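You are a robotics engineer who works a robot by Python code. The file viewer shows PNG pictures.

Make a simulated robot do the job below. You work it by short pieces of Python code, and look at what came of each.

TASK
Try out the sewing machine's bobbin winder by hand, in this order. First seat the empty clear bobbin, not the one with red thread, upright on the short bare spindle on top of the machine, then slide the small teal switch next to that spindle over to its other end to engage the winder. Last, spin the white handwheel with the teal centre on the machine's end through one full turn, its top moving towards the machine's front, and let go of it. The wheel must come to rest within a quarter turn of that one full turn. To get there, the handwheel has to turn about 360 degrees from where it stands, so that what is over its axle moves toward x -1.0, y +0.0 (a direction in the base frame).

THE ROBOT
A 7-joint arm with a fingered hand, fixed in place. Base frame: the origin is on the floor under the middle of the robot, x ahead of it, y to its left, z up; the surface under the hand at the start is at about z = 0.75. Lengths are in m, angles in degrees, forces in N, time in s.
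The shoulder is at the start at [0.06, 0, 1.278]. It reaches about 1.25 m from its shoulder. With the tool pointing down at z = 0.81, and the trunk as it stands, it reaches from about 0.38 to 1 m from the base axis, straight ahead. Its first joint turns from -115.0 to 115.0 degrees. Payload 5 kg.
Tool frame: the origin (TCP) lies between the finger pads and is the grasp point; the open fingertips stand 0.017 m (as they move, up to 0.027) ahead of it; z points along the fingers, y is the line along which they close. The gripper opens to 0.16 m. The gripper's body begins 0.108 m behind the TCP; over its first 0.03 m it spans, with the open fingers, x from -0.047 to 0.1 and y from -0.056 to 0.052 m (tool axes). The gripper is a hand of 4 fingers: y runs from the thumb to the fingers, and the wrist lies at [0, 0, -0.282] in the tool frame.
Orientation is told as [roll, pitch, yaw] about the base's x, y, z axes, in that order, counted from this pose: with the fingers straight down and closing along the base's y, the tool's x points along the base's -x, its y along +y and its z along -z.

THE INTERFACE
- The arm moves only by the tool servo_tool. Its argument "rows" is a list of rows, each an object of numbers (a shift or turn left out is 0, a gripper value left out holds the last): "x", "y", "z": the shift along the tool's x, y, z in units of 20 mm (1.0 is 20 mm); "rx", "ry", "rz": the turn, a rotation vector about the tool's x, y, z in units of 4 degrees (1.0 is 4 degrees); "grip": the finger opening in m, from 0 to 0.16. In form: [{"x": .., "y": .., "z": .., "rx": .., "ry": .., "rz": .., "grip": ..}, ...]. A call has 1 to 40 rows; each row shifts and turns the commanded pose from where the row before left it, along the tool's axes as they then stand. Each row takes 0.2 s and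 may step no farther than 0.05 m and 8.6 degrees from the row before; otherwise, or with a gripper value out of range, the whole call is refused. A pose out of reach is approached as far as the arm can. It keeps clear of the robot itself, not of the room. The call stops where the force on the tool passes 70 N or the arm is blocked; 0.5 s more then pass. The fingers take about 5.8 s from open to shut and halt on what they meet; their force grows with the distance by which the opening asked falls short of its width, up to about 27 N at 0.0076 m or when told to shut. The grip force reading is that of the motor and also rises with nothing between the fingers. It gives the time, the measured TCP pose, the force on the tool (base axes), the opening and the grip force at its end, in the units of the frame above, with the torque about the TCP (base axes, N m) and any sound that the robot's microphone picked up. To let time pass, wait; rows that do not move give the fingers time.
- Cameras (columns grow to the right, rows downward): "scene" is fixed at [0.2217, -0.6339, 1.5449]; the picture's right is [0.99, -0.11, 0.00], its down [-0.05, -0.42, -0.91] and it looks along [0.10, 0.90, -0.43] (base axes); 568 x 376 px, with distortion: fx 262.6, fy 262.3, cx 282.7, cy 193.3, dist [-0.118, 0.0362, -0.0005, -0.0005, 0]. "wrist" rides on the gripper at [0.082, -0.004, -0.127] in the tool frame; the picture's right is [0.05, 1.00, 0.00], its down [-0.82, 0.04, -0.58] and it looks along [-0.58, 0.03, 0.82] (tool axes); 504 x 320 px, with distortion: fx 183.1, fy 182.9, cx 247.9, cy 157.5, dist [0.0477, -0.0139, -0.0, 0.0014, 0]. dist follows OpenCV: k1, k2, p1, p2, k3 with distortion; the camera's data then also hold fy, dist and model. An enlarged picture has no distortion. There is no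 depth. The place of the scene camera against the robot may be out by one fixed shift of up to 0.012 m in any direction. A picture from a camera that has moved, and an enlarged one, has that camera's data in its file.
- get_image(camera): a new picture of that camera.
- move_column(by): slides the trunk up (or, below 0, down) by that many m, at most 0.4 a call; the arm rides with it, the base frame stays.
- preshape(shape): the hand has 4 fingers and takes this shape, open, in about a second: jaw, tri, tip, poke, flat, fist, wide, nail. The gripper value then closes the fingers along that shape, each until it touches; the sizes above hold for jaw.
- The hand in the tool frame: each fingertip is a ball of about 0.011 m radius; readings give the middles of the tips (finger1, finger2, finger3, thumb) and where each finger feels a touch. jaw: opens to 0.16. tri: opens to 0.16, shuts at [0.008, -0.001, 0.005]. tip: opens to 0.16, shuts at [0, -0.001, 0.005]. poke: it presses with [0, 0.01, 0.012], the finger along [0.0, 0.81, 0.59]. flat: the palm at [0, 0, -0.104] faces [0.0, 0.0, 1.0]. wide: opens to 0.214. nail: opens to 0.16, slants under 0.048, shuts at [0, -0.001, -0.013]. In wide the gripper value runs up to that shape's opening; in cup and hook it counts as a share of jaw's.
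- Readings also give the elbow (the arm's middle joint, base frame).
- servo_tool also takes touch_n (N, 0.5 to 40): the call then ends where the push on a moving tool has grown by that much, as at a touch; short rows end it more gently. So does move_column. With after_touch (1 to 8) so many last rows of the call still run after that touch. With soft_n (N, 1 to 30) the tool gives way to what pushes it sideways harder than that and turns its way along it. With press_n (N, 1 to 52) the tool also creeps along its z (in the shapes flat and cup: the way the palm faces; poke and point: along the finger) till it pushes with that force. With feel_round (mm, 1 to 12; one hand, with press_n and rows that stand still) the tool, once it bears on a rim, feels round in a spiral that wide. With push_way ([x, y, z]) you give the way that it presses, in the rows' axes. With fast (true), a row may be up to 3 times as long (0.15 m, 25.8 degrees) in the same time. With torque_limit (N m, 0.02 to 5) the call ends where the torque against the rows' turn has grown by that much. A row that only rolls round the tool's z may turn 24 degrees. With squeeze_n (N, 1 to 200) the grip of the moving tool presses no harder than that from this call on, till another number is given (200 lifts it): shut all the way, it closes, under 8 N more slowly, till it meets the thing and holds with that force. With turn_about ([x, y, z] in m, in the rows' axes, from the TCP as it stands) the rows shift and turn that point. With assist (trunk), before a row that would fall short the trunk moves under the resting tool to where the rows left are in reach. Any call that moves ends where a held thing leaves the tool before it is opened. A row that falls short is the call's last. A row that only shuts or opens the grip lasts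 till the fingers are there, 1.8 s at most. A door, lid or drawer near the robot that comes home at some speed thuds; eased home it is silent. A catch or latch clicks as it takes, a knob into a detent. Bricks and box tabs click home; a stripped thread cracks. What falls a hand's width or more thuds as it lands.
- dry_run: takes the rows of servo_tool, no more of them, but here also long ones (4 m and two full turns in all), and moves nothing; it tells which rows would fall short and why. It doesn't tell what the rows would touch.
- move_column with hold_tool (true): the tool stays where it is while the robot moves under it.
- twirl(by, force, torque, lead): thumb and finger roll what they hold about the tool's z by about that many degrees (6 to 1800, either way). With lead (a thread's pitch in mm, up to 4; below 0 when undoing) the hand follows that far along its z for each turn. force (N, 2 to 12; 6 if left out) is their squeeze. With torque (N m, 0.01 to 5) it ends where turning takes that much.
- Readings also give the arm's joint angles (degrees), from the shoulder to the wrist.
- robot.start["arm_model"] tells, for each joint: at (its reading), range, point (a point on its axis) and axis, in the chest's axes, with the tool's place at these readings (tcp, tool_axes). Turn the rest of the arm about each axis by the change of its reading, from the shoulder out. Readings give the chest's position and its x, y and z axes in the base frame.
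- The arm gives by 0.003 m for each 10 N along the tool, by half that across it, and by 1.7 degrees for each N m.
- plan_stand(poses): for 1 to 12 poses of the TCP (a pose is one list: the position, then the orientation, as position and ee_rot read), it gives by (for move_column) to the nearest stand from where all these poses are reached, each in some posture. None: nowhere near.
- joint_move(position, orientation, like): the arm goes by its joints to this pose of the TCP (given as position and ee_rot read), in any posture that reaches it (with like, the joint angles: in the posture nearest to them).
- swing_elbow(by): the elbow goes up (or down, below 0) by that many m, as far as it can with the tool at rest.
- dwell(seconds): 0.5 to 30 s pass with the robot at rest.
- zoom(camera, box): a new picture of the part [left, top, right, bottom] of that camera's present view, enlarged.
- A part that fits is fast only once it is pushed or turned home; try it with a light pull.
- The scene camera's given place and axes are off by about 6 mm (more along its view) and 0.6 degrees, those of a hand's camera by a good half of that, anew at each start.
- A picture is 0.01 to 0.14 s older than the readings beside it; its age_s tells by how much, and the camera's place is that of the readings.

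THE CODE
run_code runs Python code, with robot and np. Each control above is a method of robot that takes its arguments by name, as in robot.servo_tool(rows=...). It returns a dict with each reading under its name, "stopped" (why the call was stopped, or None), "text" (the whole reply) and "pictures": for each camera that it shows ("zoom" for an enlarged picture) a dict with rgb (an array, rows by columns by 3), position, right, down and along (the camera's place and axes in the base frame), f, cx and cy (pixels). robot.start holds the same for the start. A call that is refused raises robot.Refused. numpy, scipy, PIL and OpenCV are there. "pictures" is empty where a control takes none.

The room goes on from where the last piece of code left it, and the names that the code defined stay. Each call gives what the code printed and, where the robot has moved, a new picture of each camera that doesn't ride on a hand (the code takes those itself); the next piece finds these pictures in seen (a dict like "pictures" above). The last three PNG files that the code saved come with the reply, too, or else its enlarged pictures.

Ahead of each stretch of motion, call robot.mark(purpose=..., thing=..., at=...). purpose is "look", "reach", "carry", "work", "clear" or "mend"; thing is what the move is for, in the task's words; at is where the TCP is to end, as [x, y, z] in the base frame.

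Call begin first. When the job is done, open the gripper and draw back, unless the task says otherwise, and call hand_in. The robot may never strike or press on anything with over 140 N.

Request:
begin()

```text
The code runs in /workdir/runs/start0.
t: 0.0
position: [0.7005, 0.1195, 1.3008]
ee_rot: [0.0, 0.1, 0.0]
contact_force: [0.0, -0.4, -0.2]
wrist_torque: [0.0, 0.01, 0.01]
finger_gap: 0.16
gripper_force: 0.1
shape: jaw
fingertips: [[0.0303, 0.0893, 0.0074], [0.0006, 0.0898, 0.0066], [-0.0304, 0.0899, 0.0068], [0.0, -0.0928, 0.0044]]
joint angles: [-1.8, 20.5, 11.2, 93.9, -4.3, 66.0, -75.9]
elbow: [0.2743, 0.0154, 1.7316]
trunk travel left (down, up): [-0.633, 0.357]
chest position: [0.0006, 0.0009, 1.2783]
chest axes: [[1.0, 0.0004, -0.0001], [-0.0004, 1.0, -0.0001], [0.0001, 0.0001, 1.0]]
at 0 s; pictures: scene
```

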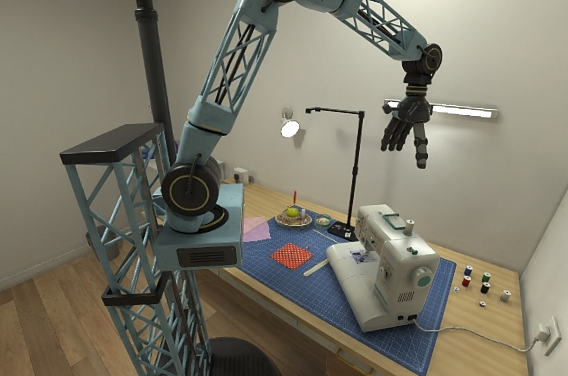

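```python
from PIL import Image
import json
print({k:v for k,v in robot.start.items() if k not in('pictures',)})
def save(p,name,s=1):
    im=Image.fromarray(p['rgb'])
    if s!=1: im=im.resize((int(im.width*s),int(im.height*s)),Image.LANCZOS)
    im.save(name)
def meta(p): return {k:v for k,v in p.items() if k!='rgb'}
w0=robot.get_image(camera='wrist')['pictures']['wrist']
print(meta(w0)); save(w0,'w0.png',2)
z1=robot.zoom(camera='scene',box=[320,190,540,350])['pictures']['zoom']
print(meta(z1),z1['rgb'].shape); save(z1,'z1.png')
print(meta(robot.start['pictures']['scene']))
```

```text
{'stopped': None, 'text': 't: 0.0\nposition: [0.7005, 0.1195, 1.3008]\nee_rot: [0.0, 0.1, 0.0]\ncontact_force: [0.0, -0.4, -0.2]\nwrist_torque: [0.0, 0.01, 0.01]\nfinger_gap: 0.16\ngripper_force: 0.1\nshape: jaw\nfingertips: [[0.0303, 0.0893, 0.0074], [0.0006, 0.0898, 0.0066], [-0.0304, 0.0899, 0.0068], [0.0, -0.0928, 0.0044]]\njoint angles: [-1.8, 20.5, 11.2, 93.9, -4.3, 66.0, -75.9]\nelbow: [0.2743, 0.0154, 1.7316]\ntrunk travel left (down, up): [-0.633, 0.357]\nchest position: [0.0006, 0.0009, 1.2783]\nchest axes: [[1.0, 0.0004, -0.0001], [-0.0004, 1.0, -0.0001], [0.0001, 0.0001, 1.0]]', 't': 0.0, 'position': [0.7005, 0.1195, 1.3008], 'ee_rot': [0.0, 0.1, 0.0], 'contact_force': [0.0, -0.4, -0.2], 'wrist_torque': [0.0, 0.01, 0.01], 'finger_gap': 0.16, 'gripper_force': 0.1, 'shape': 'jaw', 'fingertips': [[0.0303, 0.0893, 0.0074], [0.0006, 0.0898, 0.0066], [-0.0304, 0.0899, 0.0068], [0.0, -0.0928, 0.0044]], 'joint angles': [-1.8, 20.5, 11.2, 93.9, -4.3, 66.0, -75.9], 'elbow': [0.2743, 0.0154, 1.7316], 'trunk travel left (down, up)': [-0.633, 0.357], 'chest position': [0.0006, 0.0009, 1.2783], 'chest axes': [[1.0, 0.0004, -0.0001], [-0.0004, 1.0, -0.0001], [0.0001, 0.0001, 1.0]], 'arm_model':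 {'at': [-1.85, 20.53, 11.18, 93.9, -4.29, 65.98, -75.93], 'range': [[-112.0, 112.0], [-18.0, 155.0], [-147.0, 147.0], [2.0, 147.0], [-164.0, 164.0], [-115.0, 115.0], [-172.0, 172.0]], 'point': [[0.0599, -0.0001, -0.0999], [0.0599, -0.0001, 0.0001], [0.1124, 0.0015, 0.1403], [0.2742, 0.0151, 0.4527], [0.4227, 0.049, 0.4321], [0.7003, 0.1187, 0.3046], [0.7003, 0.1187, 0.2346]], 'axis': [[0.0001, 0.0001, -1.0], [-0.0323, 0.9995, 0.0001], [0.3504, 0.0112, 0.9365], [-0.2132, 0.9746, 0.0681], [0.8861, 0.2222, -0.4068], [-0.2434, 0.9699, -0.0003], [0.0003, -0.0002, -1.0]], 'slides': [False, False, False, False, False, False, False], 'tcp': [0.7004, 0.1186, 0.0229], 'tool_axes': [[-1.0, -0.0003, -0.0003], [-0.0003, 1.0, -0.0002], [0.0003, -0.0002, -1.0]]}}
{'position': array([0.6184, 0.1149, 1.4283]), 'right': array([-5.270e-02,  9.986e-01, -2.000e-04]), 'down': array([0.8155, 0.0432, 0.5771]), 'along': array([ 0.5763,  0.0302, -0.8167]), 'f': 183.1, 'cx': 247.9, 'cy': 157.5, 'fy': 182.9, 'dist': array([ 0.0477, -0.0139, -0.    ,  0.0014,  0.    ]), 'model': 'radial', 'age_s': 0.031}
{'position': array([ 0.2217, -0.6339,  1.5449]), 'right': array([ 0.9941, -0.1084,  0.    ]), 'down': array([-0.0461, -0.423 , -0.905 ]), 'along': array([ 0.0981,  0.8996, -0.4255]), 'f': 556.8, 'cx': -58.3, 'cy': 7.2, 'age_s': 0.038} (377, 568, 3)
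{'position': array([ 0.2217, -0.6339,  1.5449]), 'right': array([ 0.9941, -0.1084,  0.    ]), 'down': array([-0.0461, -0.423 , -0.905 ]), 'along': array([ 0.0981,  0.8996, -0.4255]), 'f': 262.6, 'cx': 282.7, 'cy': 193.3, 'fy': 262.3, 'dist': array([-0.118 ,  0.0362, -0.0005, -0.0005,  0.    ]), 'model': 'radial', 'age_s': 0.038}
at 0 s; pictures: w0.png, z1.png
```

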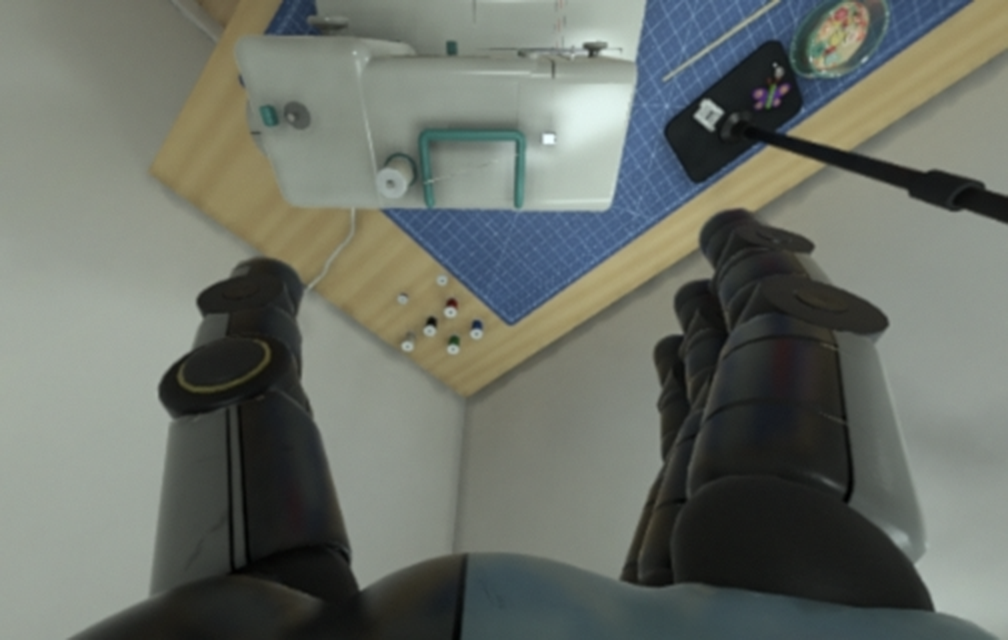

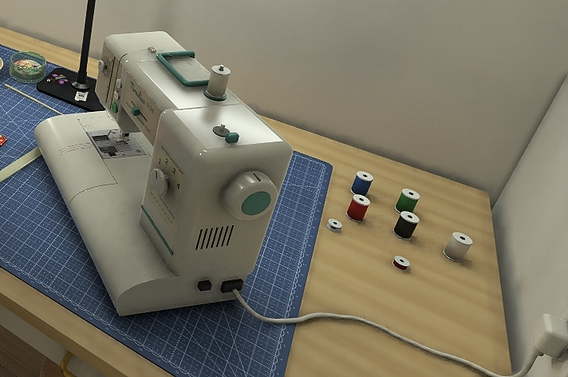

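```python
zb=robot.zoom(camera='scene',box=[440,262,520,315])['pictures']['zoom']; save(zb,'zb.png',2); print(meta(zb),zb['rgb'].shape)
zs=robot.zoom(camera='scene',box=[385,230,445,270])['pictures']['zoom']; save(zs,'zs.png',2); print(meta(zs),zs['rgb'].shape)
zh=robot.zoom(camera='scene',box=[385,250,460,300])['pictures']['zoom']; save(zh,'zh.png',2); print(meta(zh),zh['rgb'].shape)
```

```text
{'position': array([ 0.2217, -0.6339,  1.5449]), 'right': array([ 0.9941, -0.1084,  0.    ]), 'down': array([-0.0461, -0.423 , -0.905 ]), 'along': array([ 0.0981,  0.8996, -0.4255]), 'f': 1549.2, 'cx': -975.8, 'cy': -422.0, 'age_s': 0.038} (377, 568, 3)
{'position': array([ 0.2217, -0.6339,  1.5449]), 'right': array([ 0.9941, -0.1084,  0.    ]), 'down': array([-0.0461, -0.423 , -0.905 ]), 'along': array([ 0.0981,  0.8996, -0.4255]), 'f': 2229.0, 'cx': -886.8, 'cy': -315.4, 'age_s': 0.038} (377, 568, 3)
{'position': array([ 0.2217, -0.6339,  1.5449]), 'right': array([ 0.9941, -0.1084,  0.    ]), 'down': array([-0.0461, -0.423 , -0.905 ]), 'along': array([ 0.0981,  0.8996, -0.4255]), 'f': 1749.0, 'cx': -698.3, 'cy': -387.1, 'age_s': 0.038} (377, 568, 3)
at 0 s; pictures: zb.png, zs.png, zh.png
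```

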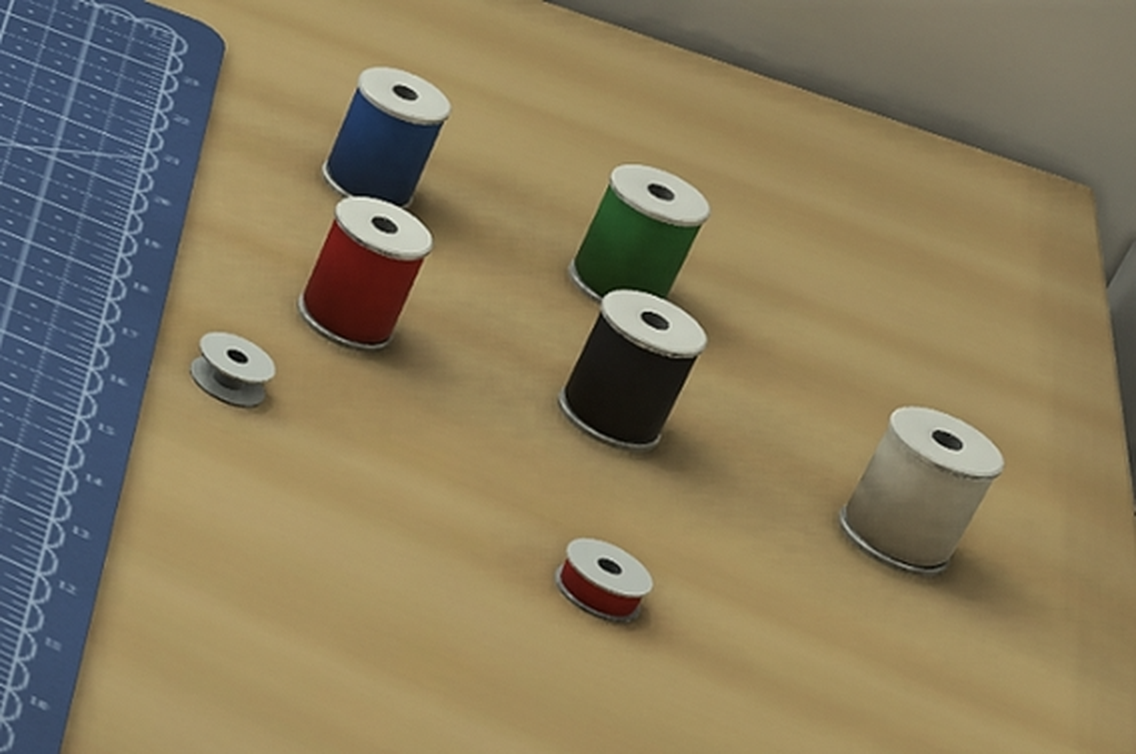

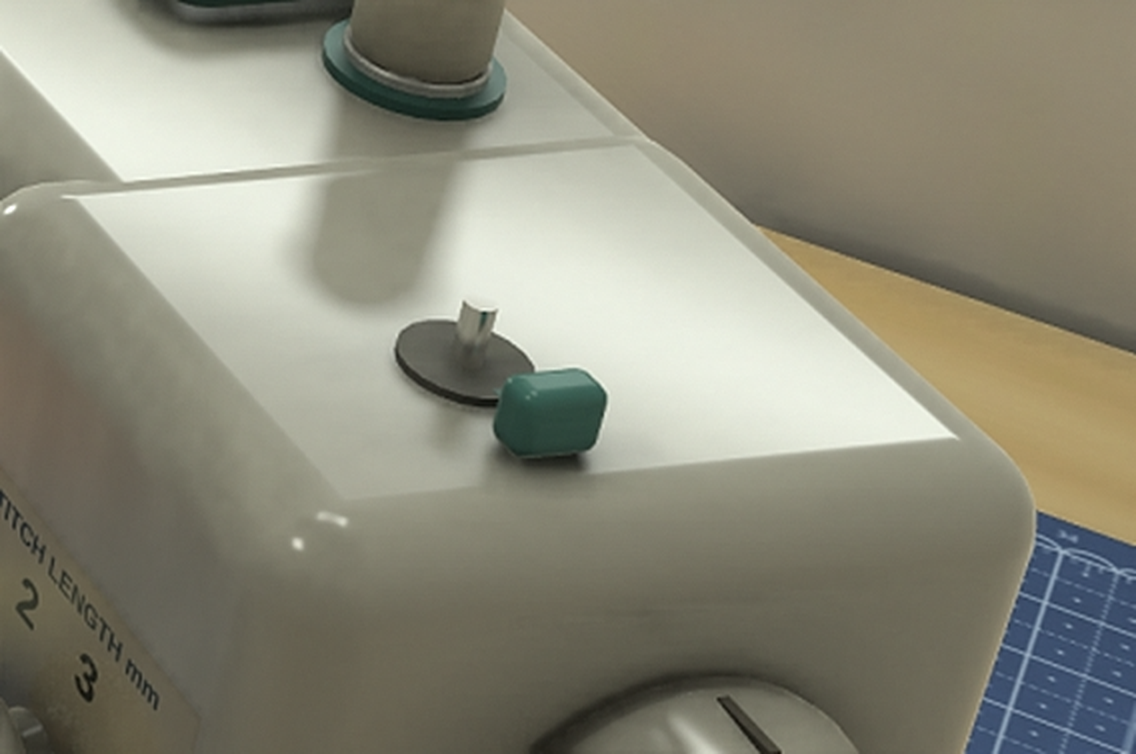

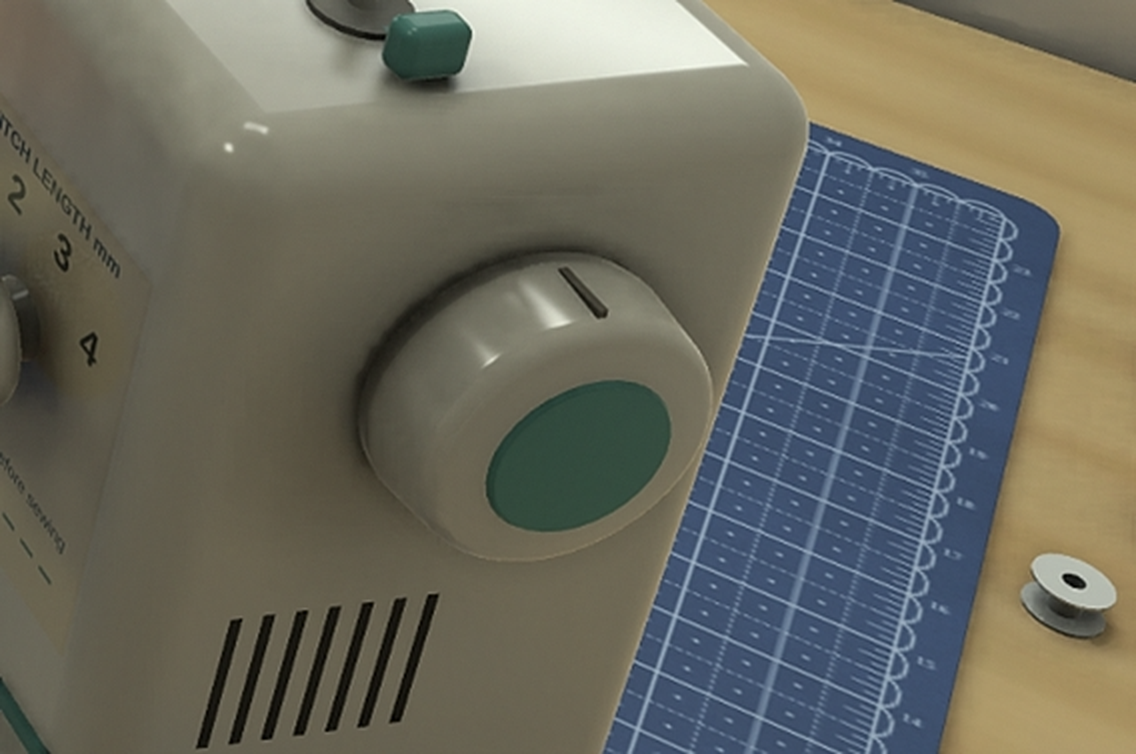

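```python
wb=robot.zoom(camera='wrist',box=[180,128,264,182])['pictures']['zoom']; save(wb,'wb.png',2); print(meta(wb),wb['rgb'].shape)
ws=robot.zoom(camera='wrist',box=[105,32,189,86])['pictures']['zoom']; save(ws,'ws.png',2); print(meta(ws),ws['rgb'].shape)
wm=robot.zoom(camera='wrist',box=[100,0,340,150])['pictures']['zoom']; save(wm,'wm.png',2); print(meta(wm),wm['rgb'].shape)
```

```text
{'position': array([0.6184, 0.1149, 1.4283]), 'right': array([-5.270e-02,  9.986e-01, -2.000e-04]), 'down': array([0.8155, 0.0432, 0.5771]), 'along': array([ 0.5763,  0.0302, -0.8167]), 'f': 1081.5, 'cx': 404.1, 'cy': 174.0, 'age_s': 0.031} (319, 504, 3)
{'position': array([0.6184, 0.1149, 1.4283]), 'right': array([-5.270e-02,  9.986e-01, -2.000e-04]), 'down': array([0.8155, 0.0432, 0.5771]), 'along': array([ 0.5763,  0.0302, -0.8167]), 'f': 1097.8, 'cx': 843.6, 'cy': 737.5, 'age_s': 0.031} (319, 504, 3)
{'position': array([0.6184, 0.1149, 1.4283]), 'right': array([-5.270e-02,  9.986e-01, -2.000e-04]), 'down': array([0.8155, 0.0432, 0.5771]), 'along': array([ 0.5763,  0.0302, -0.8167]), 'f': 391.5, 'cx': 309.6, 'cy': 331.4, 'age_s': 0.031} (319, 504, 3)
at 0 s; pictures: wb.png, ws.png, wm.png
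```

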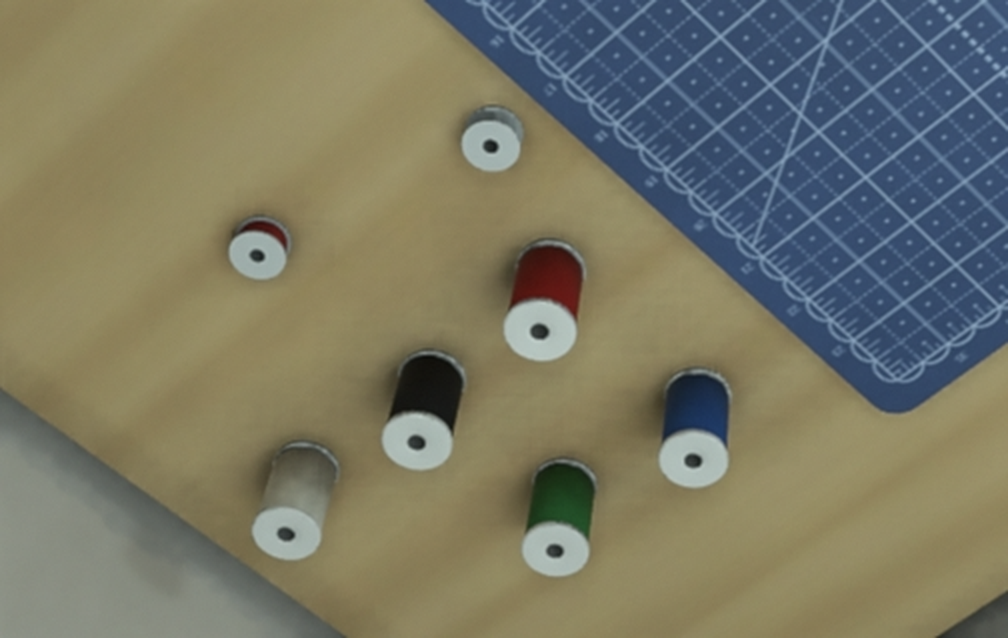

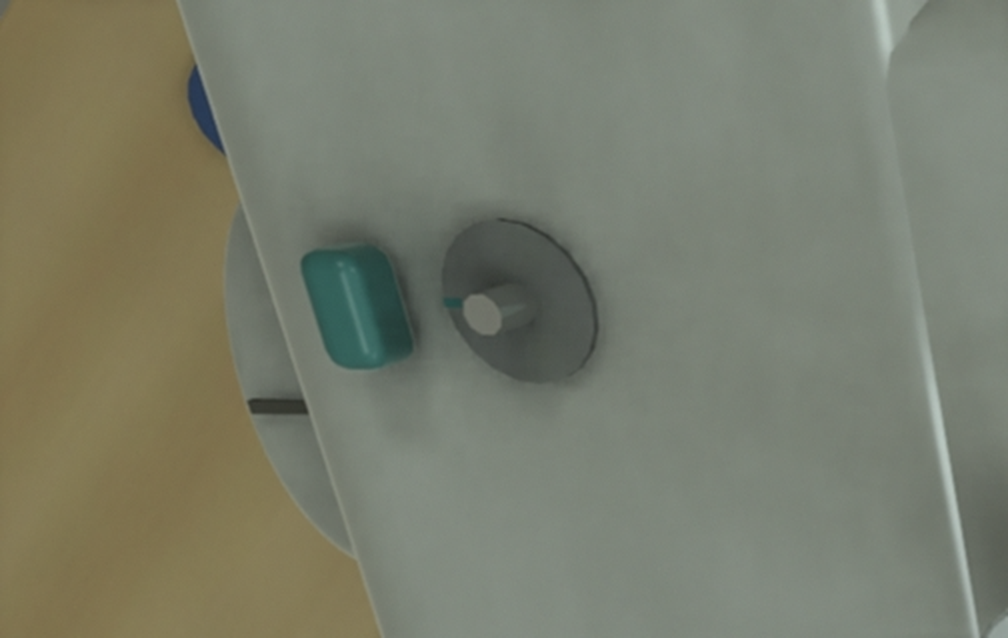

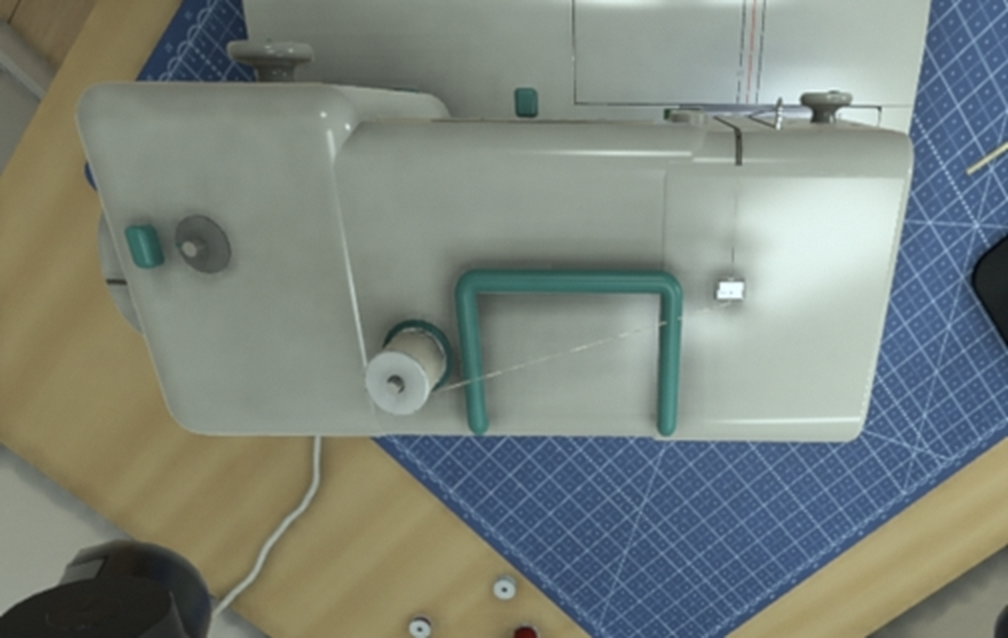

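```python
import cv2
from scipy.spatial.transform import Rotation as Rot
np.set_printoptions(precision=4,suppress=True)
def ray(p,U,V,s=2):
    u=(U+0.5)/s-0.5; v=(V+0.5)/s-0.5
    if 'dist' in p and p['dist'] is not None:
        K=np.array([[p['f'],0,p['cx']],[0,p.get('fy',p['f']),p['cy']],[0,0,1]])
        x,y=cv2.undistortPoints(np.array([[[u,v]]],float),K,np.array(p['dist'],float))[0,0]
    else:
        x=(u-p['cx'])/p['f']; y=(v-p['cy'])/p['f']
    d=np.array(p['right'])*x+np.array(p['down'])*y+np.array(p['along'])
    return np.array(p['position']),d/np.linalg.norm(d)
def tri(*rays):
    A=np.zeros((3,3));b=np.zeros(3)
    for o,d in rays:
        M=np.eye(3)-np.outer(d,d);A+=M;b+=M@o
    X=np.linalg.solve(A,b)
    return X,[round(float(np.linalg.norm(np.cross(X-o,d))),4) for o,d in rays]
def onz(r,z):
    o,d=r; return o+d*(z-o[2])/d[2]
def onplane(r,n,c):
    o,d=r;n=np.array(n,float); return o+d*(c-n@o)/(n@d)
def proj(p,X,s=2):
    d=np.array(X)-p['position']
    x=d@p['right']/(d@p['along']); y=d@p['down']/(d@p['along'])
    if 'dist' in p and p['dist'] is not None:
        k1,k2,p1,p2,k3=p['dist']; r2=x*x+y*y; k=1+k1*r2+k2*r2*r2+k3*r2**3
        x,y=x*k+2*p1*x*y+p2*(r2+2*x*x), y*k+p1*(r2+2*y*y)+2*p2*x*y
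    u=x*p['f']+p['cx']; v=y*p.get('fy',p['f'])+p['cy']
    return np.array([(u+0.5)*s-0.5,(v+0.5)*s-0.5])
pairs={'bob':((237,356),(491,146)),'redbob':((609,566),(257,255.5)),'red':((384,225),(540,331)),'black':((654,321),(416.5,442)),'blue':((405,93),(693,460)),'green':((660,192),(555,551)),'white':((947,440),(286,534))}
for k,(a,b) in pairs.items(): print(k,tri(ray(zb,*a),ray(wb,*b)))
print('spindle top',tri(ray(zs,480,304),ray(ws,482,314)))
print('disc',tri(ray(zs,466,360),ray(ws,520,301)))
print('switch top',tri(ray(zs,553,378),ray(ws,338,305)))
print('mark outer end',tri(ray(zh,602,312),ray(ws,251,405)))
print('spool top',tri(ray(z1,221,68,1),ray(wm,394,385)))
```

```text
bob (array([1.0019, 0.0238, 0.7709]), [0.0002, 0.0002])
redbob (array([ 1.0527, -0.0624,  0.7701]), [0.0004, 0.0004])
red (array([1.0584, 0.0429, 0.802 ]), [0.0005, 0.0005])
black (array([ 1.1109, -0.0033,  0.8014]), [0.0006, 0.0006])
blue (array([1.1131, 0.098 , 0.8025]), [0.0006, 0.0006])
green (array([1.1603, 0.0466, 0.8019]), [0.0006, 0.0006])
white (array([ 1.1582, -0.055 ,  0.801 ]), [0.0008, 0.0008])
spindle top (array([ 0.6733, -0.0558,  1.0746]), [0.0001, 0.0001])
disc (array([ 0.6733, -0.0556,  1.0626]), [0.0003, 0.0003])
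switch top (array([ 0.6736, -0.0762,  1.0747]), [0.0005, 0.0005])
mark outer end (array([ 0.6961, -0.1191,  1.0301]), [0.0004, 0.0004])
spool top (array([0.7128, 0.0296, 1.1095]), [0.0003, 0.0003])
at 0 s; pictures: none, as the robot has not moved
```

```python
zb2=robot.zoom(camera='scene',box=[446,283,468,297])['pictures']['zoom']; print(meta(zb2)); save(zb2,'zb2.png',2)
# bobbin sizes
for n,pts in {'top rim':[(199,345),(275,368),(240,381),(228,333)]}.items():
    for q in pts: X=onz(ray(zb,*q),0.7709); print(n,X,np.linalg.norm(X[:2]-[1.0019,0.0238]))
for q in [(461,146),(520,146),(491,171),(491,121)]:
    X=onz(ray(wb,*q),0.7709); print(X,np.linalg.norm(X[:2]-[1.0019,0.0238]))
for q in [(483,146),(499,146)]:
    X=onz(ray(wb,*q),0.7709); print('hole',X,np.linalg.norm(X[:2]-[1.0019,0.0238]))
for q in [(503,331),(577,331)]:
    X=onz(ray(wb,*q),0.802); print('red spool',X)
for q in [(463,312),(502,316),(480,294),(486,335)]:
    X=onz(ray(ws,*q),1.0746); print('spindle',X,np.linalg.norm(X[:2]-[0.6733,-0.0558]))
for q in [(442,280),(598,320),(495,219),(545,382)]:
    X=onz(ray(ws,*q),1.0626); print('disc',X,np.linalg.norm(X[:2]-[0.6733,-0.0556]))
for q in [(66,197),(634,148),(958,437),(345,497)]:
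    print('top face',onz(ray(zs,*q),1.061))
# table: corner in both
print('mat corner',tri(ray(zb,222,42),ray(wb,897,412)))
```

```text
{'position': array([ 0.2217, -0.6339,  1.5449]), 'right': array([ 0.9941, -0.1084,  0.    ]), 'down': array([-0.0461, -0.423 , -0.905 ]), 'along': array([ 0.0981,  0.8996, -0.4255]), 'f': 3686.6, 'cx': -2330.2, 'cy': -1264.4, 'age_s': 0.038}
top rim [0.9933 0.0294 0.7709] 0.0102422407516966
top rim [1.0105 0.0179 0.7709] 0.010457308799209768
top rim [0.9954 0.0142 0.7709] 0.0115788002220264
top rim [1.0064 0.033  0.7709] 0.010258395673623322
[1.0023 0.0134 0.7709] 0.010358634598837166
[1.0012 0.034  0.7709] 0.0102395259875344
[1.0119 0.0236 0.7709] 0.00995467684619842
[0.9917 0.0242 0.7709] 0.010163779089621237
hole [1.0019 0.0211 0.7709] 0.0026831265354157943
hole [1.0016 0.0267 0.7709] 0.0029126950333054867
red spool [1.0585 0.03   0.802 ]
red spool [1.0571 0.0561 0.802 ]
spindle [ 0.6731 -0.0583  1.0746] 0.002536666593493806
spindle [ 0.6733 -0.0529  1.0746] 0.002930097052172145
spindle [ 0.6706 -0.0553  1.0746] 0.0027167996495237527
spindle [ 0.6759 -0.0558  1.0746] 0.002615829888880259
disc [ 0.6708 -0.0662  1.0626] 0.010847544631604115
disc [ 0.675  -0.0444  1.0626] 0.011277985087761988
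disc [ 0.6625 -0.0563  1.0626] 0.010845989567604446
disc [ 0.6838 -0.0544  1.0626] 0.010616240701566432
top face [ 0.6291 -0.0008  1.061 ]
top face [0.7415 0.0024 1.061 ]
top face [ 0.7462 -0.0824  1.061 ]
top face [ 0.6349 -0.0858  1.061 ]
mat corner (array([1.1215, 0.1753, 0.7568]), [0.0008, 0.0008])
at 0 s; pictures: zb2.png
```

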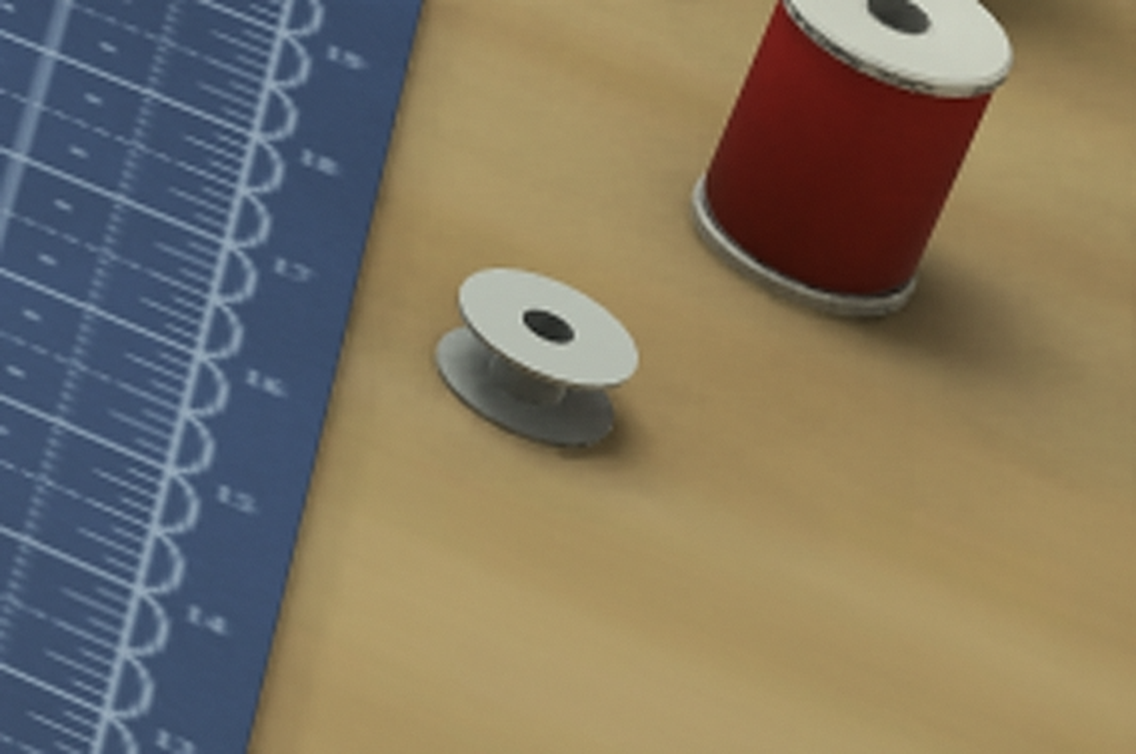

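```python
zf=robot.zoom(camera='scene',box=[350,85,480,175])['pictures']['zoom']; save(zf,'zf.png',2)
za=robot.zoom(camera='scene',box=[290,0,490,130])['pictures']['zoom']; save(za,'za.png',2)
wt=robot.zoom(camera='wrist',box=[70,110,200,195])['pictures']['zoom']; save(wt,'wt.png',2)
AM=robot.start['arm_model']
def fk(q,chest=(0.0006,0.0009,1.2783)):
    P=[np.array(p,float) for p in AM['point']]; A=[np.array(a,float)/np.linalg.norm(a) for a in AM['axis']]
    R=np.eye(3); t=np.zeros(3); pts=[];axs=[]
    for i in range(7):
        pts.append(R@P[i]+t+chest); axs.append(R@A[i])
        Ri=Rot.from_rotvec(A[i]*np.radians(q[i]-AM['at'][i])).as_matrix()
        t=t+R@(P[i]-Ri@P[i]); R=R@Ri
    return R@np.array(AM['tcp'])+t+chest, R@np.array(AM['tool_axes']).T, np.array(pts), np.array(axs)
R0=np.diag([-1.,1,-1])
def R_of(e): return Rot.from_euler('xyz',e,degrees=True).as_matrix()@R0
def e_of(R): return Rot.from_matrix(R@R0.T).as_euler('xyz',degrees=True)
print(fk(robot.start['joint angles'])[:2])
print(R_of([0,-13,0]))
def rows_to(p0,Ra,p1,Rb,n=None,step=0.04,ang=7.0,grip=None,ease=False):
    p0=np.array(p0,float);p1=np.array(p1,float)
    rv=Rot.from_matrix(Ra.T@Rb).as_rotvec()
    if n is None: n=int(max(1,np.ceil(np.linalg.norm(p1-p0)/step),np.ceil(np.degrees(np.linalg.norm(rv))/ang)))
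    s=np.linspace(0,1,n+1)
    if ease: s=s*s*(3-2*s)
    return rows_path([(p0+(p1-p0)*k,Ra@Rot.from_rotvec(rv*k).as_matrix()) for k in s],grip)
def rows_path(poses,grip=None):
    rows=[]
    for i in range(1,len(poses)):
        (pa,A),(pb,B)=poses[i-1],poses[i]
        d=A.T@(np.array(pb)-np.array(pa))/0.02; r=np.degrees(Rot.from_matrix(A.T@B).as_rotvec())/4
        row=dict(x=float(d[0]),y=float(d[1]),z=float(d[2]),rx=float(r[0]),ry=float(r[1]),rz=float(r[2]))
        if grip is not None:
            g=grip[i-1] if hasattr(grip,'__len__') else grip
            if g is not None: row['grip']=float(g)
        rows.append(row)
    return rows
p0=np.array(robot.start['position']);Ra=R_of(robot.start['ee_rot'])
for tilt in (0,8,13,18):
    Rb=R_of([0,-tilt,0])
    rows=rows_to(p0,Ra,[0.93,0.03,1.15],Rb)+rows_to([0.93,0.03,1.15],Rb,[1.002,0.024,0.772],Rb)
    print(tilt,robot.dry_run(rows=rows)['text'])
```

```text
(array([0.701 , 0.1191, 1.3015]), array([[-1.    ,  0.0007,  0.0005],
       [ 0.0007,  1.    , -0.0003],
       [-0.0005, -0.0003, -1.    ]]))
[[-0.9744  0.      0.225 ]
 [ 0.      1.      0.    ]
 [-0.225   0.     -0.9744]]
0 would fall short: row 18 (row 18: the arm is stretched; short by 0.011 m and 0.0 degrees; the last pose is in reach with the trunk moved by -0.05 m; with assist the robot looks for a place from which the rows are in reach)
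fingertips at the last pose, as now bent (base frame): [[0.973, 0.113, 0.766], [1.003, 0.113, 0.766], [1.033, 0.113, 0.766], [1.003, -0.069, 0.769]]
8 every row is in reach
fingertips at the last pose, as now bent (base frame): [[0.974, 0.113, 0.762], [1.004, 0.113, 0.766], [1.034, 0.113, 0.77], [1.004, -0.069, 0.769]]
13 every row is in reach
fingertips at the last pose, as now bent (base frame): [[0.976, 0.113, 0.758], [1.005, 0.113, 0.765], [1.034, 0.113, 0.772], [1.004, -0.069, 0.768]]
18 every row is in reach
fingertips at the last pose, as now bent (base frame): [[0.977, 0.113, 0.756], [1.005, 0.113, 0.766], [1.034, 0.113, 0.775], [1.005, -0.069, 0.769]]
at 0 s; pictures: scene, zf.png, za.png, wt.png
```

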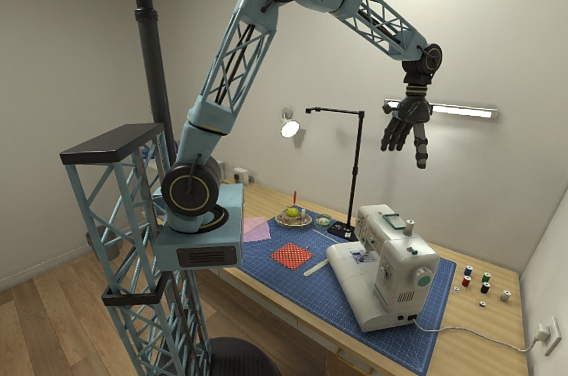

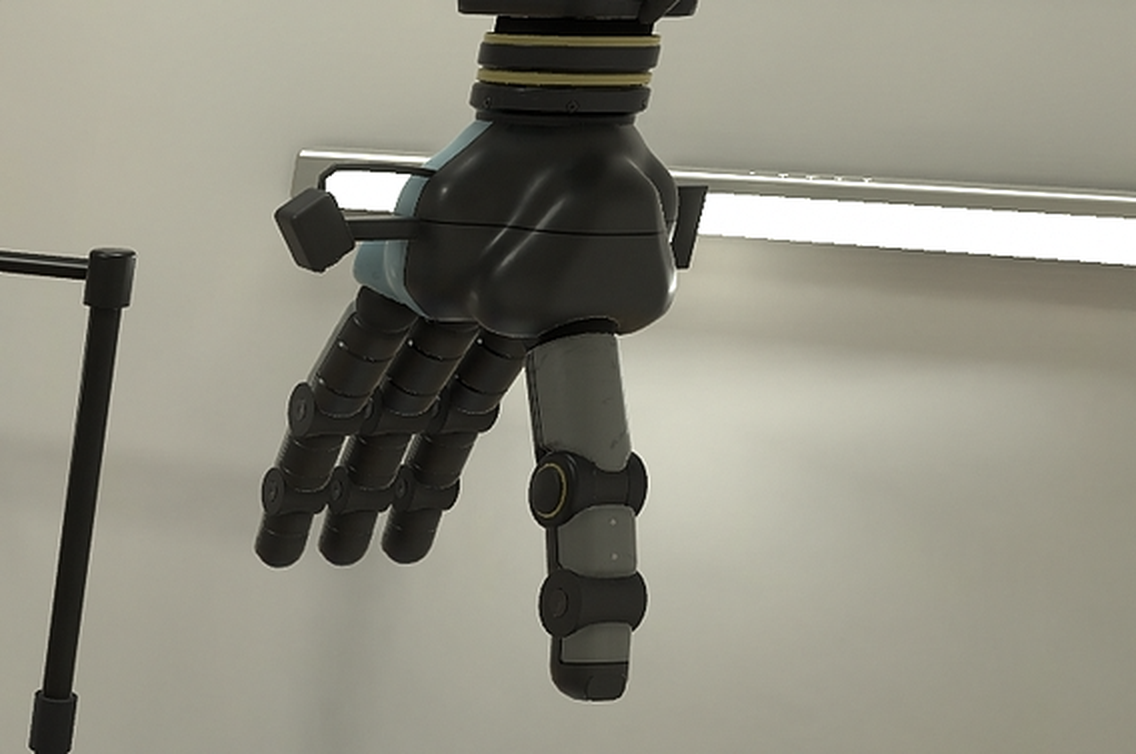

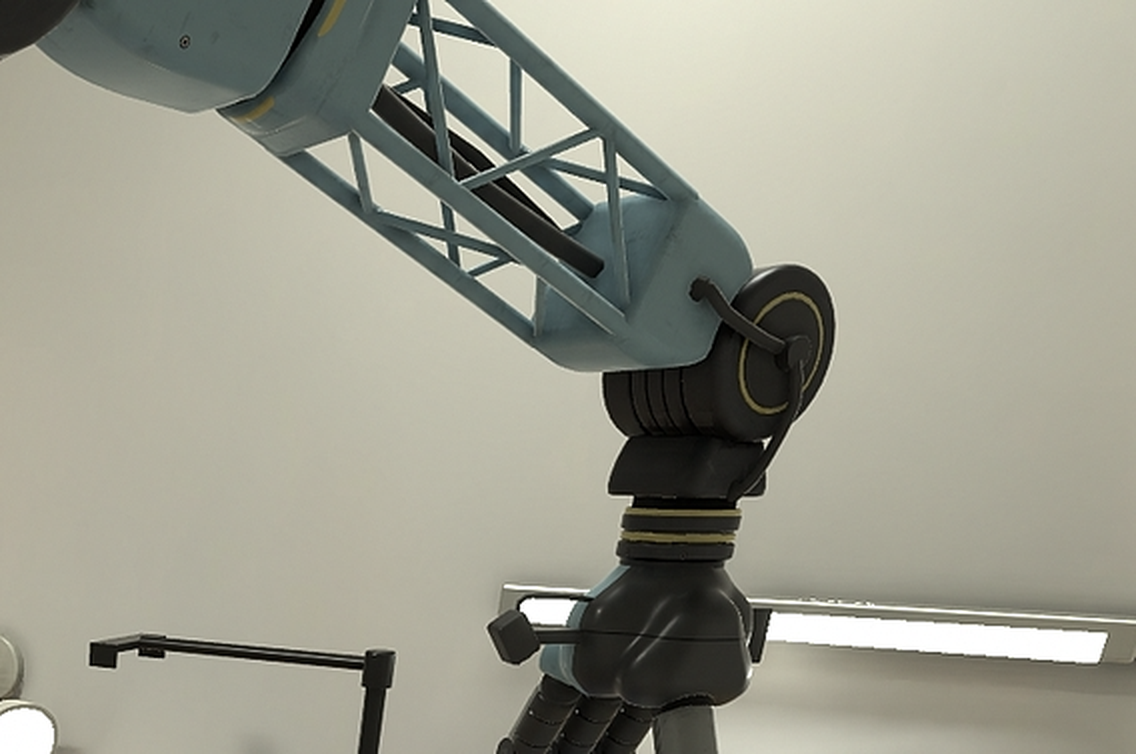

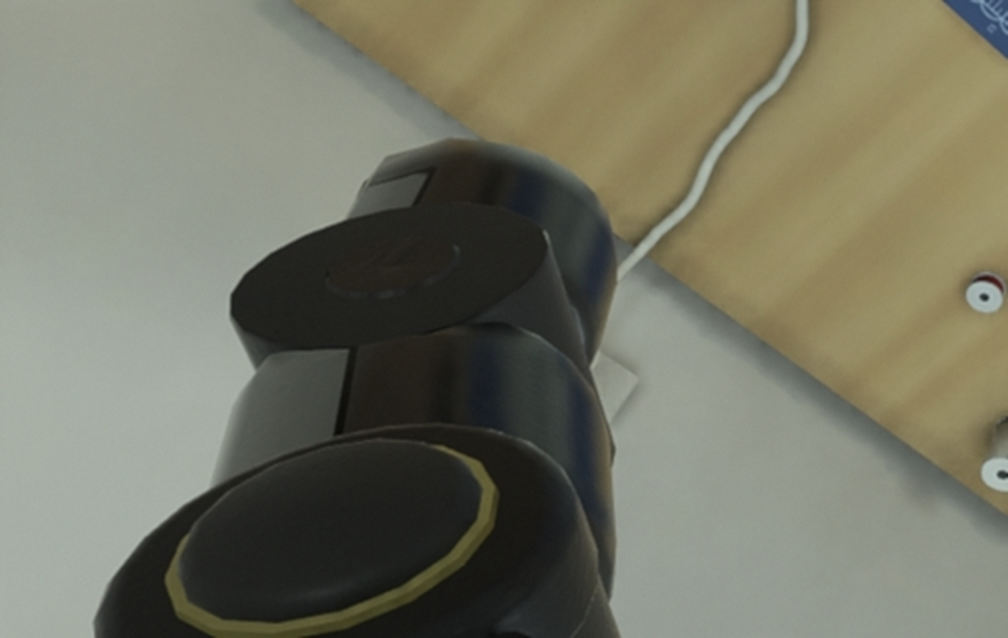

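```python
from scipy.optimize import least_squares
RNG=np.array(AM['range'])
def ik(p,R,q0,chest=(0.0006,0.0009,1.2783),elbow_y=None,w=1e-4):
    def f(q):
        pp,RR,pts,_=fk(q,chest)
        r=list(pp-p)+list(0.3*Rot.from_matrix(RR.T@R).as_rotvec())+list(w*np.radians(q-np.array(q0)))
        if elbow_y is not None: r.append(0.1*(pts[3][1]-elbow_y))
        return r
    s=least_squares(f,np.clip(q0,RNG[:,0]+.1,RNG[:,1]-.1),bounds=(RNG[:,0],RNG[:,1]))
    return s.x,np.linalg.norm(s.fun[:6])
def segd(X,a,b):
    t=np.clip((X-a)@(b-a)/((b-a)@(b-a)),0,1); return np.linalg.norm(X-a-t*(b-a))
zp=robot.zoom(camera='scene',box=[385,205,445,245])['pictures']['zoom']; save(zp,'zp.png',2)
q0=robot.start['joint angles']
for dz in (0,0.05,0.1):
  for tilt in (8,12,15,20,25):
    ch=(0.0006,0.0009,1.2783+dz)
    q,e=ik(np.array([1.002,0.024,0.768]),R_of([0,-tilt,0]),q0,ch,elbow_y=0.0)
    _,_,pts,ax=fk(q,ch)
    print(dz,tilt,q.round(0),round(e,4),'spool',round(segd(np.array([0.724,0.03,1.115]),pts[4],pts[5]),3),'edge',round(segd(np.array([0.757,0.015,1.06]),pts[4],pts[5]),3),pts[3])
# table edges
s0=robot.start['pictures']['scene']
for q in [(152,172),(468,398),(972,3),(268,0)]: print(onz(ray(w0,*q),0.758))
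```

```text
0 8 [  1.  85.   6.  40.  -8.  47. -85.] 0.0 spool 0.084 edge 0.108 [ 0.5615 -0.      1.2764]
0 12 [  1.  82.   5.  47.  -8.  39. -85.] 0.0 spool 0.086 edge 0.106 [ 0.5609 -0.      1.303 ]
0 15 [  0.  81.   5.  52.  -8.  33. -84.] 0.0 spool 0.085 edge 0.101 [ 0.5599 -0.      1.3183]
0 20 [  0.  78.   4.  58. -10.  24. -82.] 0.0 spool 0.077 edge 0.089 [ 0.558  -0.      1.3374]
0 25 [  0.  77.   4.  64. -14.  15. -78.] 0.0 spool 0.066 edge 0.074 [0.5563 0.     1.3504]
0.05 8 [  1.  92.   8.  33. -10.  48. -85.] 0.0 spool 0.081 edge 0.105 [0.5581 0.     1.2704]
0.05 12 [  1.  88.   6.  42.  -9.  39. -85.] 0.0 spool 0.086 edge 0.106 [ 0.5609 -0.      1.303 ]
0.05 15 [  1.  86.   5.  47.  -9.  32. -84.] 0.0 spool 0.086 edge 0.102 [ 0.5614 -0.      1.3203]
0.05 20 [  0.  84.   4.  54. -11.  23. -82.] 0.0 spool 0.079 edge 0.091 [ 0.5613 -0.      1.3411]
0.05 25 [  0.  82.   4.  59. -15.  14. -77.] 0.0 spool 0.068 edge 0.075 [0.5608 0.     1.3548]
0.1 8 [  2. 102.  22.  18. -26.  53. -84.] 0.0 spool 0.062 edge 0.089 [0.5405 0.     1.235 ]
0.1 12 [  1.  95.   8.  33. -11.  40. -84.] 0.0 spool 0.081 edge 0.102 [0.5541 0.     1.2927]
0.1 15 [  1.  92.   6.  40. -10.  33. -84.] 0.0 spool 0.083 edge 0.1 [0.5575 0.     1.315 ]
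0.1 20 [  1.  90.   5.  48. -12.  23. -82.] 0.0 spool 0.078 edge 0.09 [0.56   0.     1.3396]
0.1 25 [  0.  88.   4.  54. -16.  14. -77.] 0.0 spool 0.068 edge 0.075 [0.561  0.     1.3549]
[ 0.8216 -0.4663  0.758 ]
[1.3638 0.0787 0.758 ]
[0.536  0.7579 0.758 ]
[ 0.581  -0.1999  0.758 ]
at 0 s; pictures: zp.png
```

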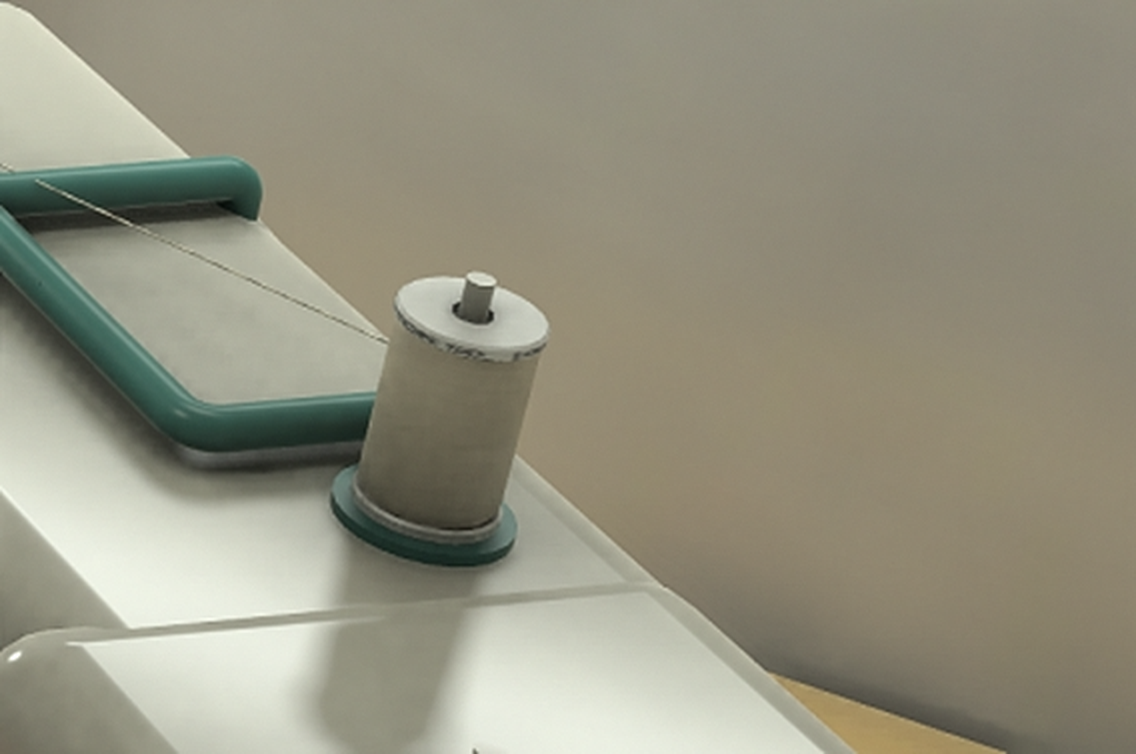

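```python
def bez(P,t):
    P=[np.array(p,float) for p in P]
    while len(P)>1: P=[a+(b-a)*t for a,b in zip(P[:-1],P[1:])]
    return P[0]
def curve(P,Ra,Rb,n,r0=0.0,r1=1.0):
    ts=np.linspace(0,1,400); pts=np.array([bez(P,t) for t in ts])
    L=np.r_[0,np.cumsum(np.linalg.norm(np.diff(pts,axis=0),axis=1))]
    u=np.linspace(0,1,n+1); s=0.35*u+0.65*u*u*(3-2*u)
    rv=Rot.from_matrix(Ra.T@Rb).as_rotvec(); out=[]
    for k,uu in zip(s,u):
        a=np.clip((uu-r0)/(r1-r0),0,1); a=0.35*a+0.65*a*a*(3-2*a)
        out.append((bez(P,np.interp(k*L[-1],L,ts)),Ra@Rot.from_rotvec(rv*a).as_matrix()))
    return out
def pose(r): return np.array(r['position']),R_of(r['ee_rot'])
robot.mark(purpose='reach',thing='empty clear bobbin',at=[1.0,0.024,0.776])
r=robot.preshape(shape='tip'); print(r['text'])
p,R=pose(r)
Rp=R_of([0,-11,0])
path=curve([p,[0.93,0.05,1.29],[0.985,0.024,1.1],[0.995,0.024,0.845]],R,Rp,22,0,0.7)
r=robot.servo_tool(rows=rows_path(path,0.04)); print(r['text'])
r1=r
w1=robot.get_image(camera='wrist')['pictures']['wrist']; save(w1,'w1.png',2)
z=robot.zoom(camera='scene',box=[340,160,540,320])['pictures']['zoom']; save(z,'z.png',2)
```

```text
t: 0.9
position: [0.7008, 0.1193, 1.3008]
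ee_rot: [0.0, 0.1, 0.0]
contact_force: [0.4, 0.2, 0.6]
wrist_torque: [-0.02, 0.01, 0.02]
finger_gap: 0.16
gripper_force: 0.1
shape: tip
fingertips: [[0.0298, 0.1232, -0.0146], [0.0006, 0.0898, 0.0066], [-0.03, 0.1232, -0.014], [0.0, -0.093, 0.0043]]
joint angles: [-1.8, 20.6, 11.2, 93.9, -4.3, 66.0, -76.0]
elbow: [0.2746, 0.0164, 1.7292]
trunk travel left (down, up): [-0.633, 0.357]
chest position: [0.0006, 0.0009, 1.2783]
chest axes: [[1.0, -0.0001, -0.0001], [0.0001, 1.0, -0.0001], [0.0001, 0.0001, 1.0]]
t: 5.8
position: [0.9962, 0.023, 0.8449]
ee_rot: [0.2, -11.2, -0.3]
contact_force: [-0.5, 0.0, 0.1]
wrist_torque: [-0.01, -0.01, 0.0]
finger_gap: 0.0403
gripper_force: 0.1
shape: tip
fingertips: [[0.0301, 0.1235, -0.0132], [0.0004, 0.0295, 0.0065], [-0.0306, 0.1225, -0.0132], [-0.0002, -0.0329, 0.0034]]
joint angles: [2.0, 74.5, 7.9, 53.8, -11.2, 41.3, -82.6]
elbow: [0.5525, -0.0109, 1.3672]
joints allow a turn about the tool's z of: [290.0, -100.0]
trunk travel left (down, up): [-0.633, 0.357]
chest position: [0.0005, 0.0009, 1.2783]
chest axes: [[1.0, 0.0, 0.0], [0.0, 1.0, -0.0001], [0.0, 0.0001, 1.0]]
at 6 s; pictures: scene, w1.png, z.png
```

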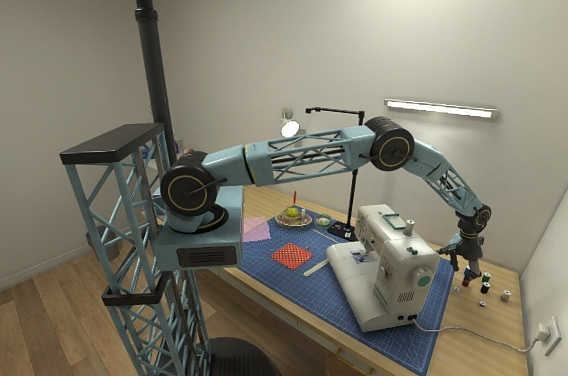

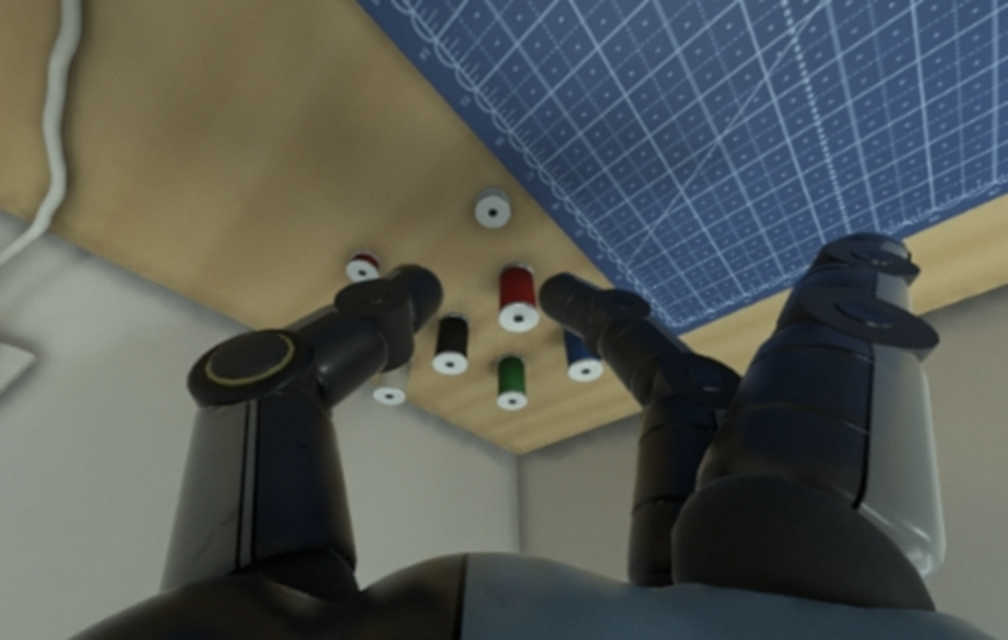

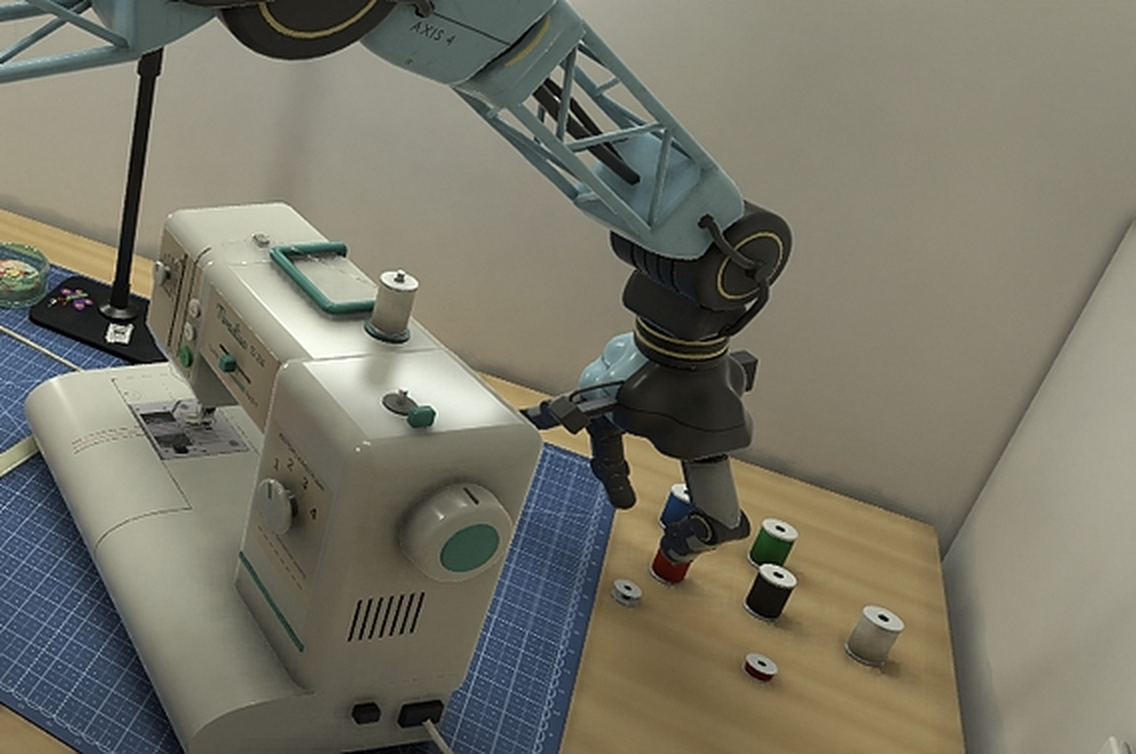

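```python
w1b=robot.zoom(camera='wrist',box=[165,85,325,187])['pictures']['zoom']; save(w1b,'w1b.png',2)
w1c=robot.zoom(camera='wrist',box=[165,120,325,222])['pictures']['zoom']; save(w1c,'w1c.png',2)
s1b=robot.zoom(camera='scene',box=[435,250,495,300])['pictures']['zoom']; save(s1b,'s1b.png',2)
p,R=pose(r1)
for t in r1['fingertips']:
    X=p+R@np.array(t); print(X,proj(w1b,X),proj(s1b,X))
print(proj(w1b,[1.0019,0.0238,0.7709]))
print(meta(w1b))
```

```text
[0.9647 0.1466 0.8524] [1622.1573  287.4183] [108.1572  65.4699]
[0.9972 0.0525 0.8385] [724.0271 382.4519] [417.7967 307.6088]
[1.0242 0.1453 0.8642] [1358.0955  669.5581] [301.3296  24.0437]
[ 0.9969 -0.0099  0.8415] [267.0739 377.5983] [590.7577 462.5501]
[519.2842 140.2553]
{'position': array([0.8899, 0.0202, 0.9555]), 'right': array([-0.048 ,  0.9988, -0.0059]), 'down': array([0.6878, 0.0373, 0.725 ]), 'along': array([ 0.7244,  0.0308, -0.6887]), 'f': 575.2, 'cx': 261.3, 'cy': 226.3, 'age_s': 0.026}
at 6 s; pictures: w1b.png, w1c.png, s1b.png
```

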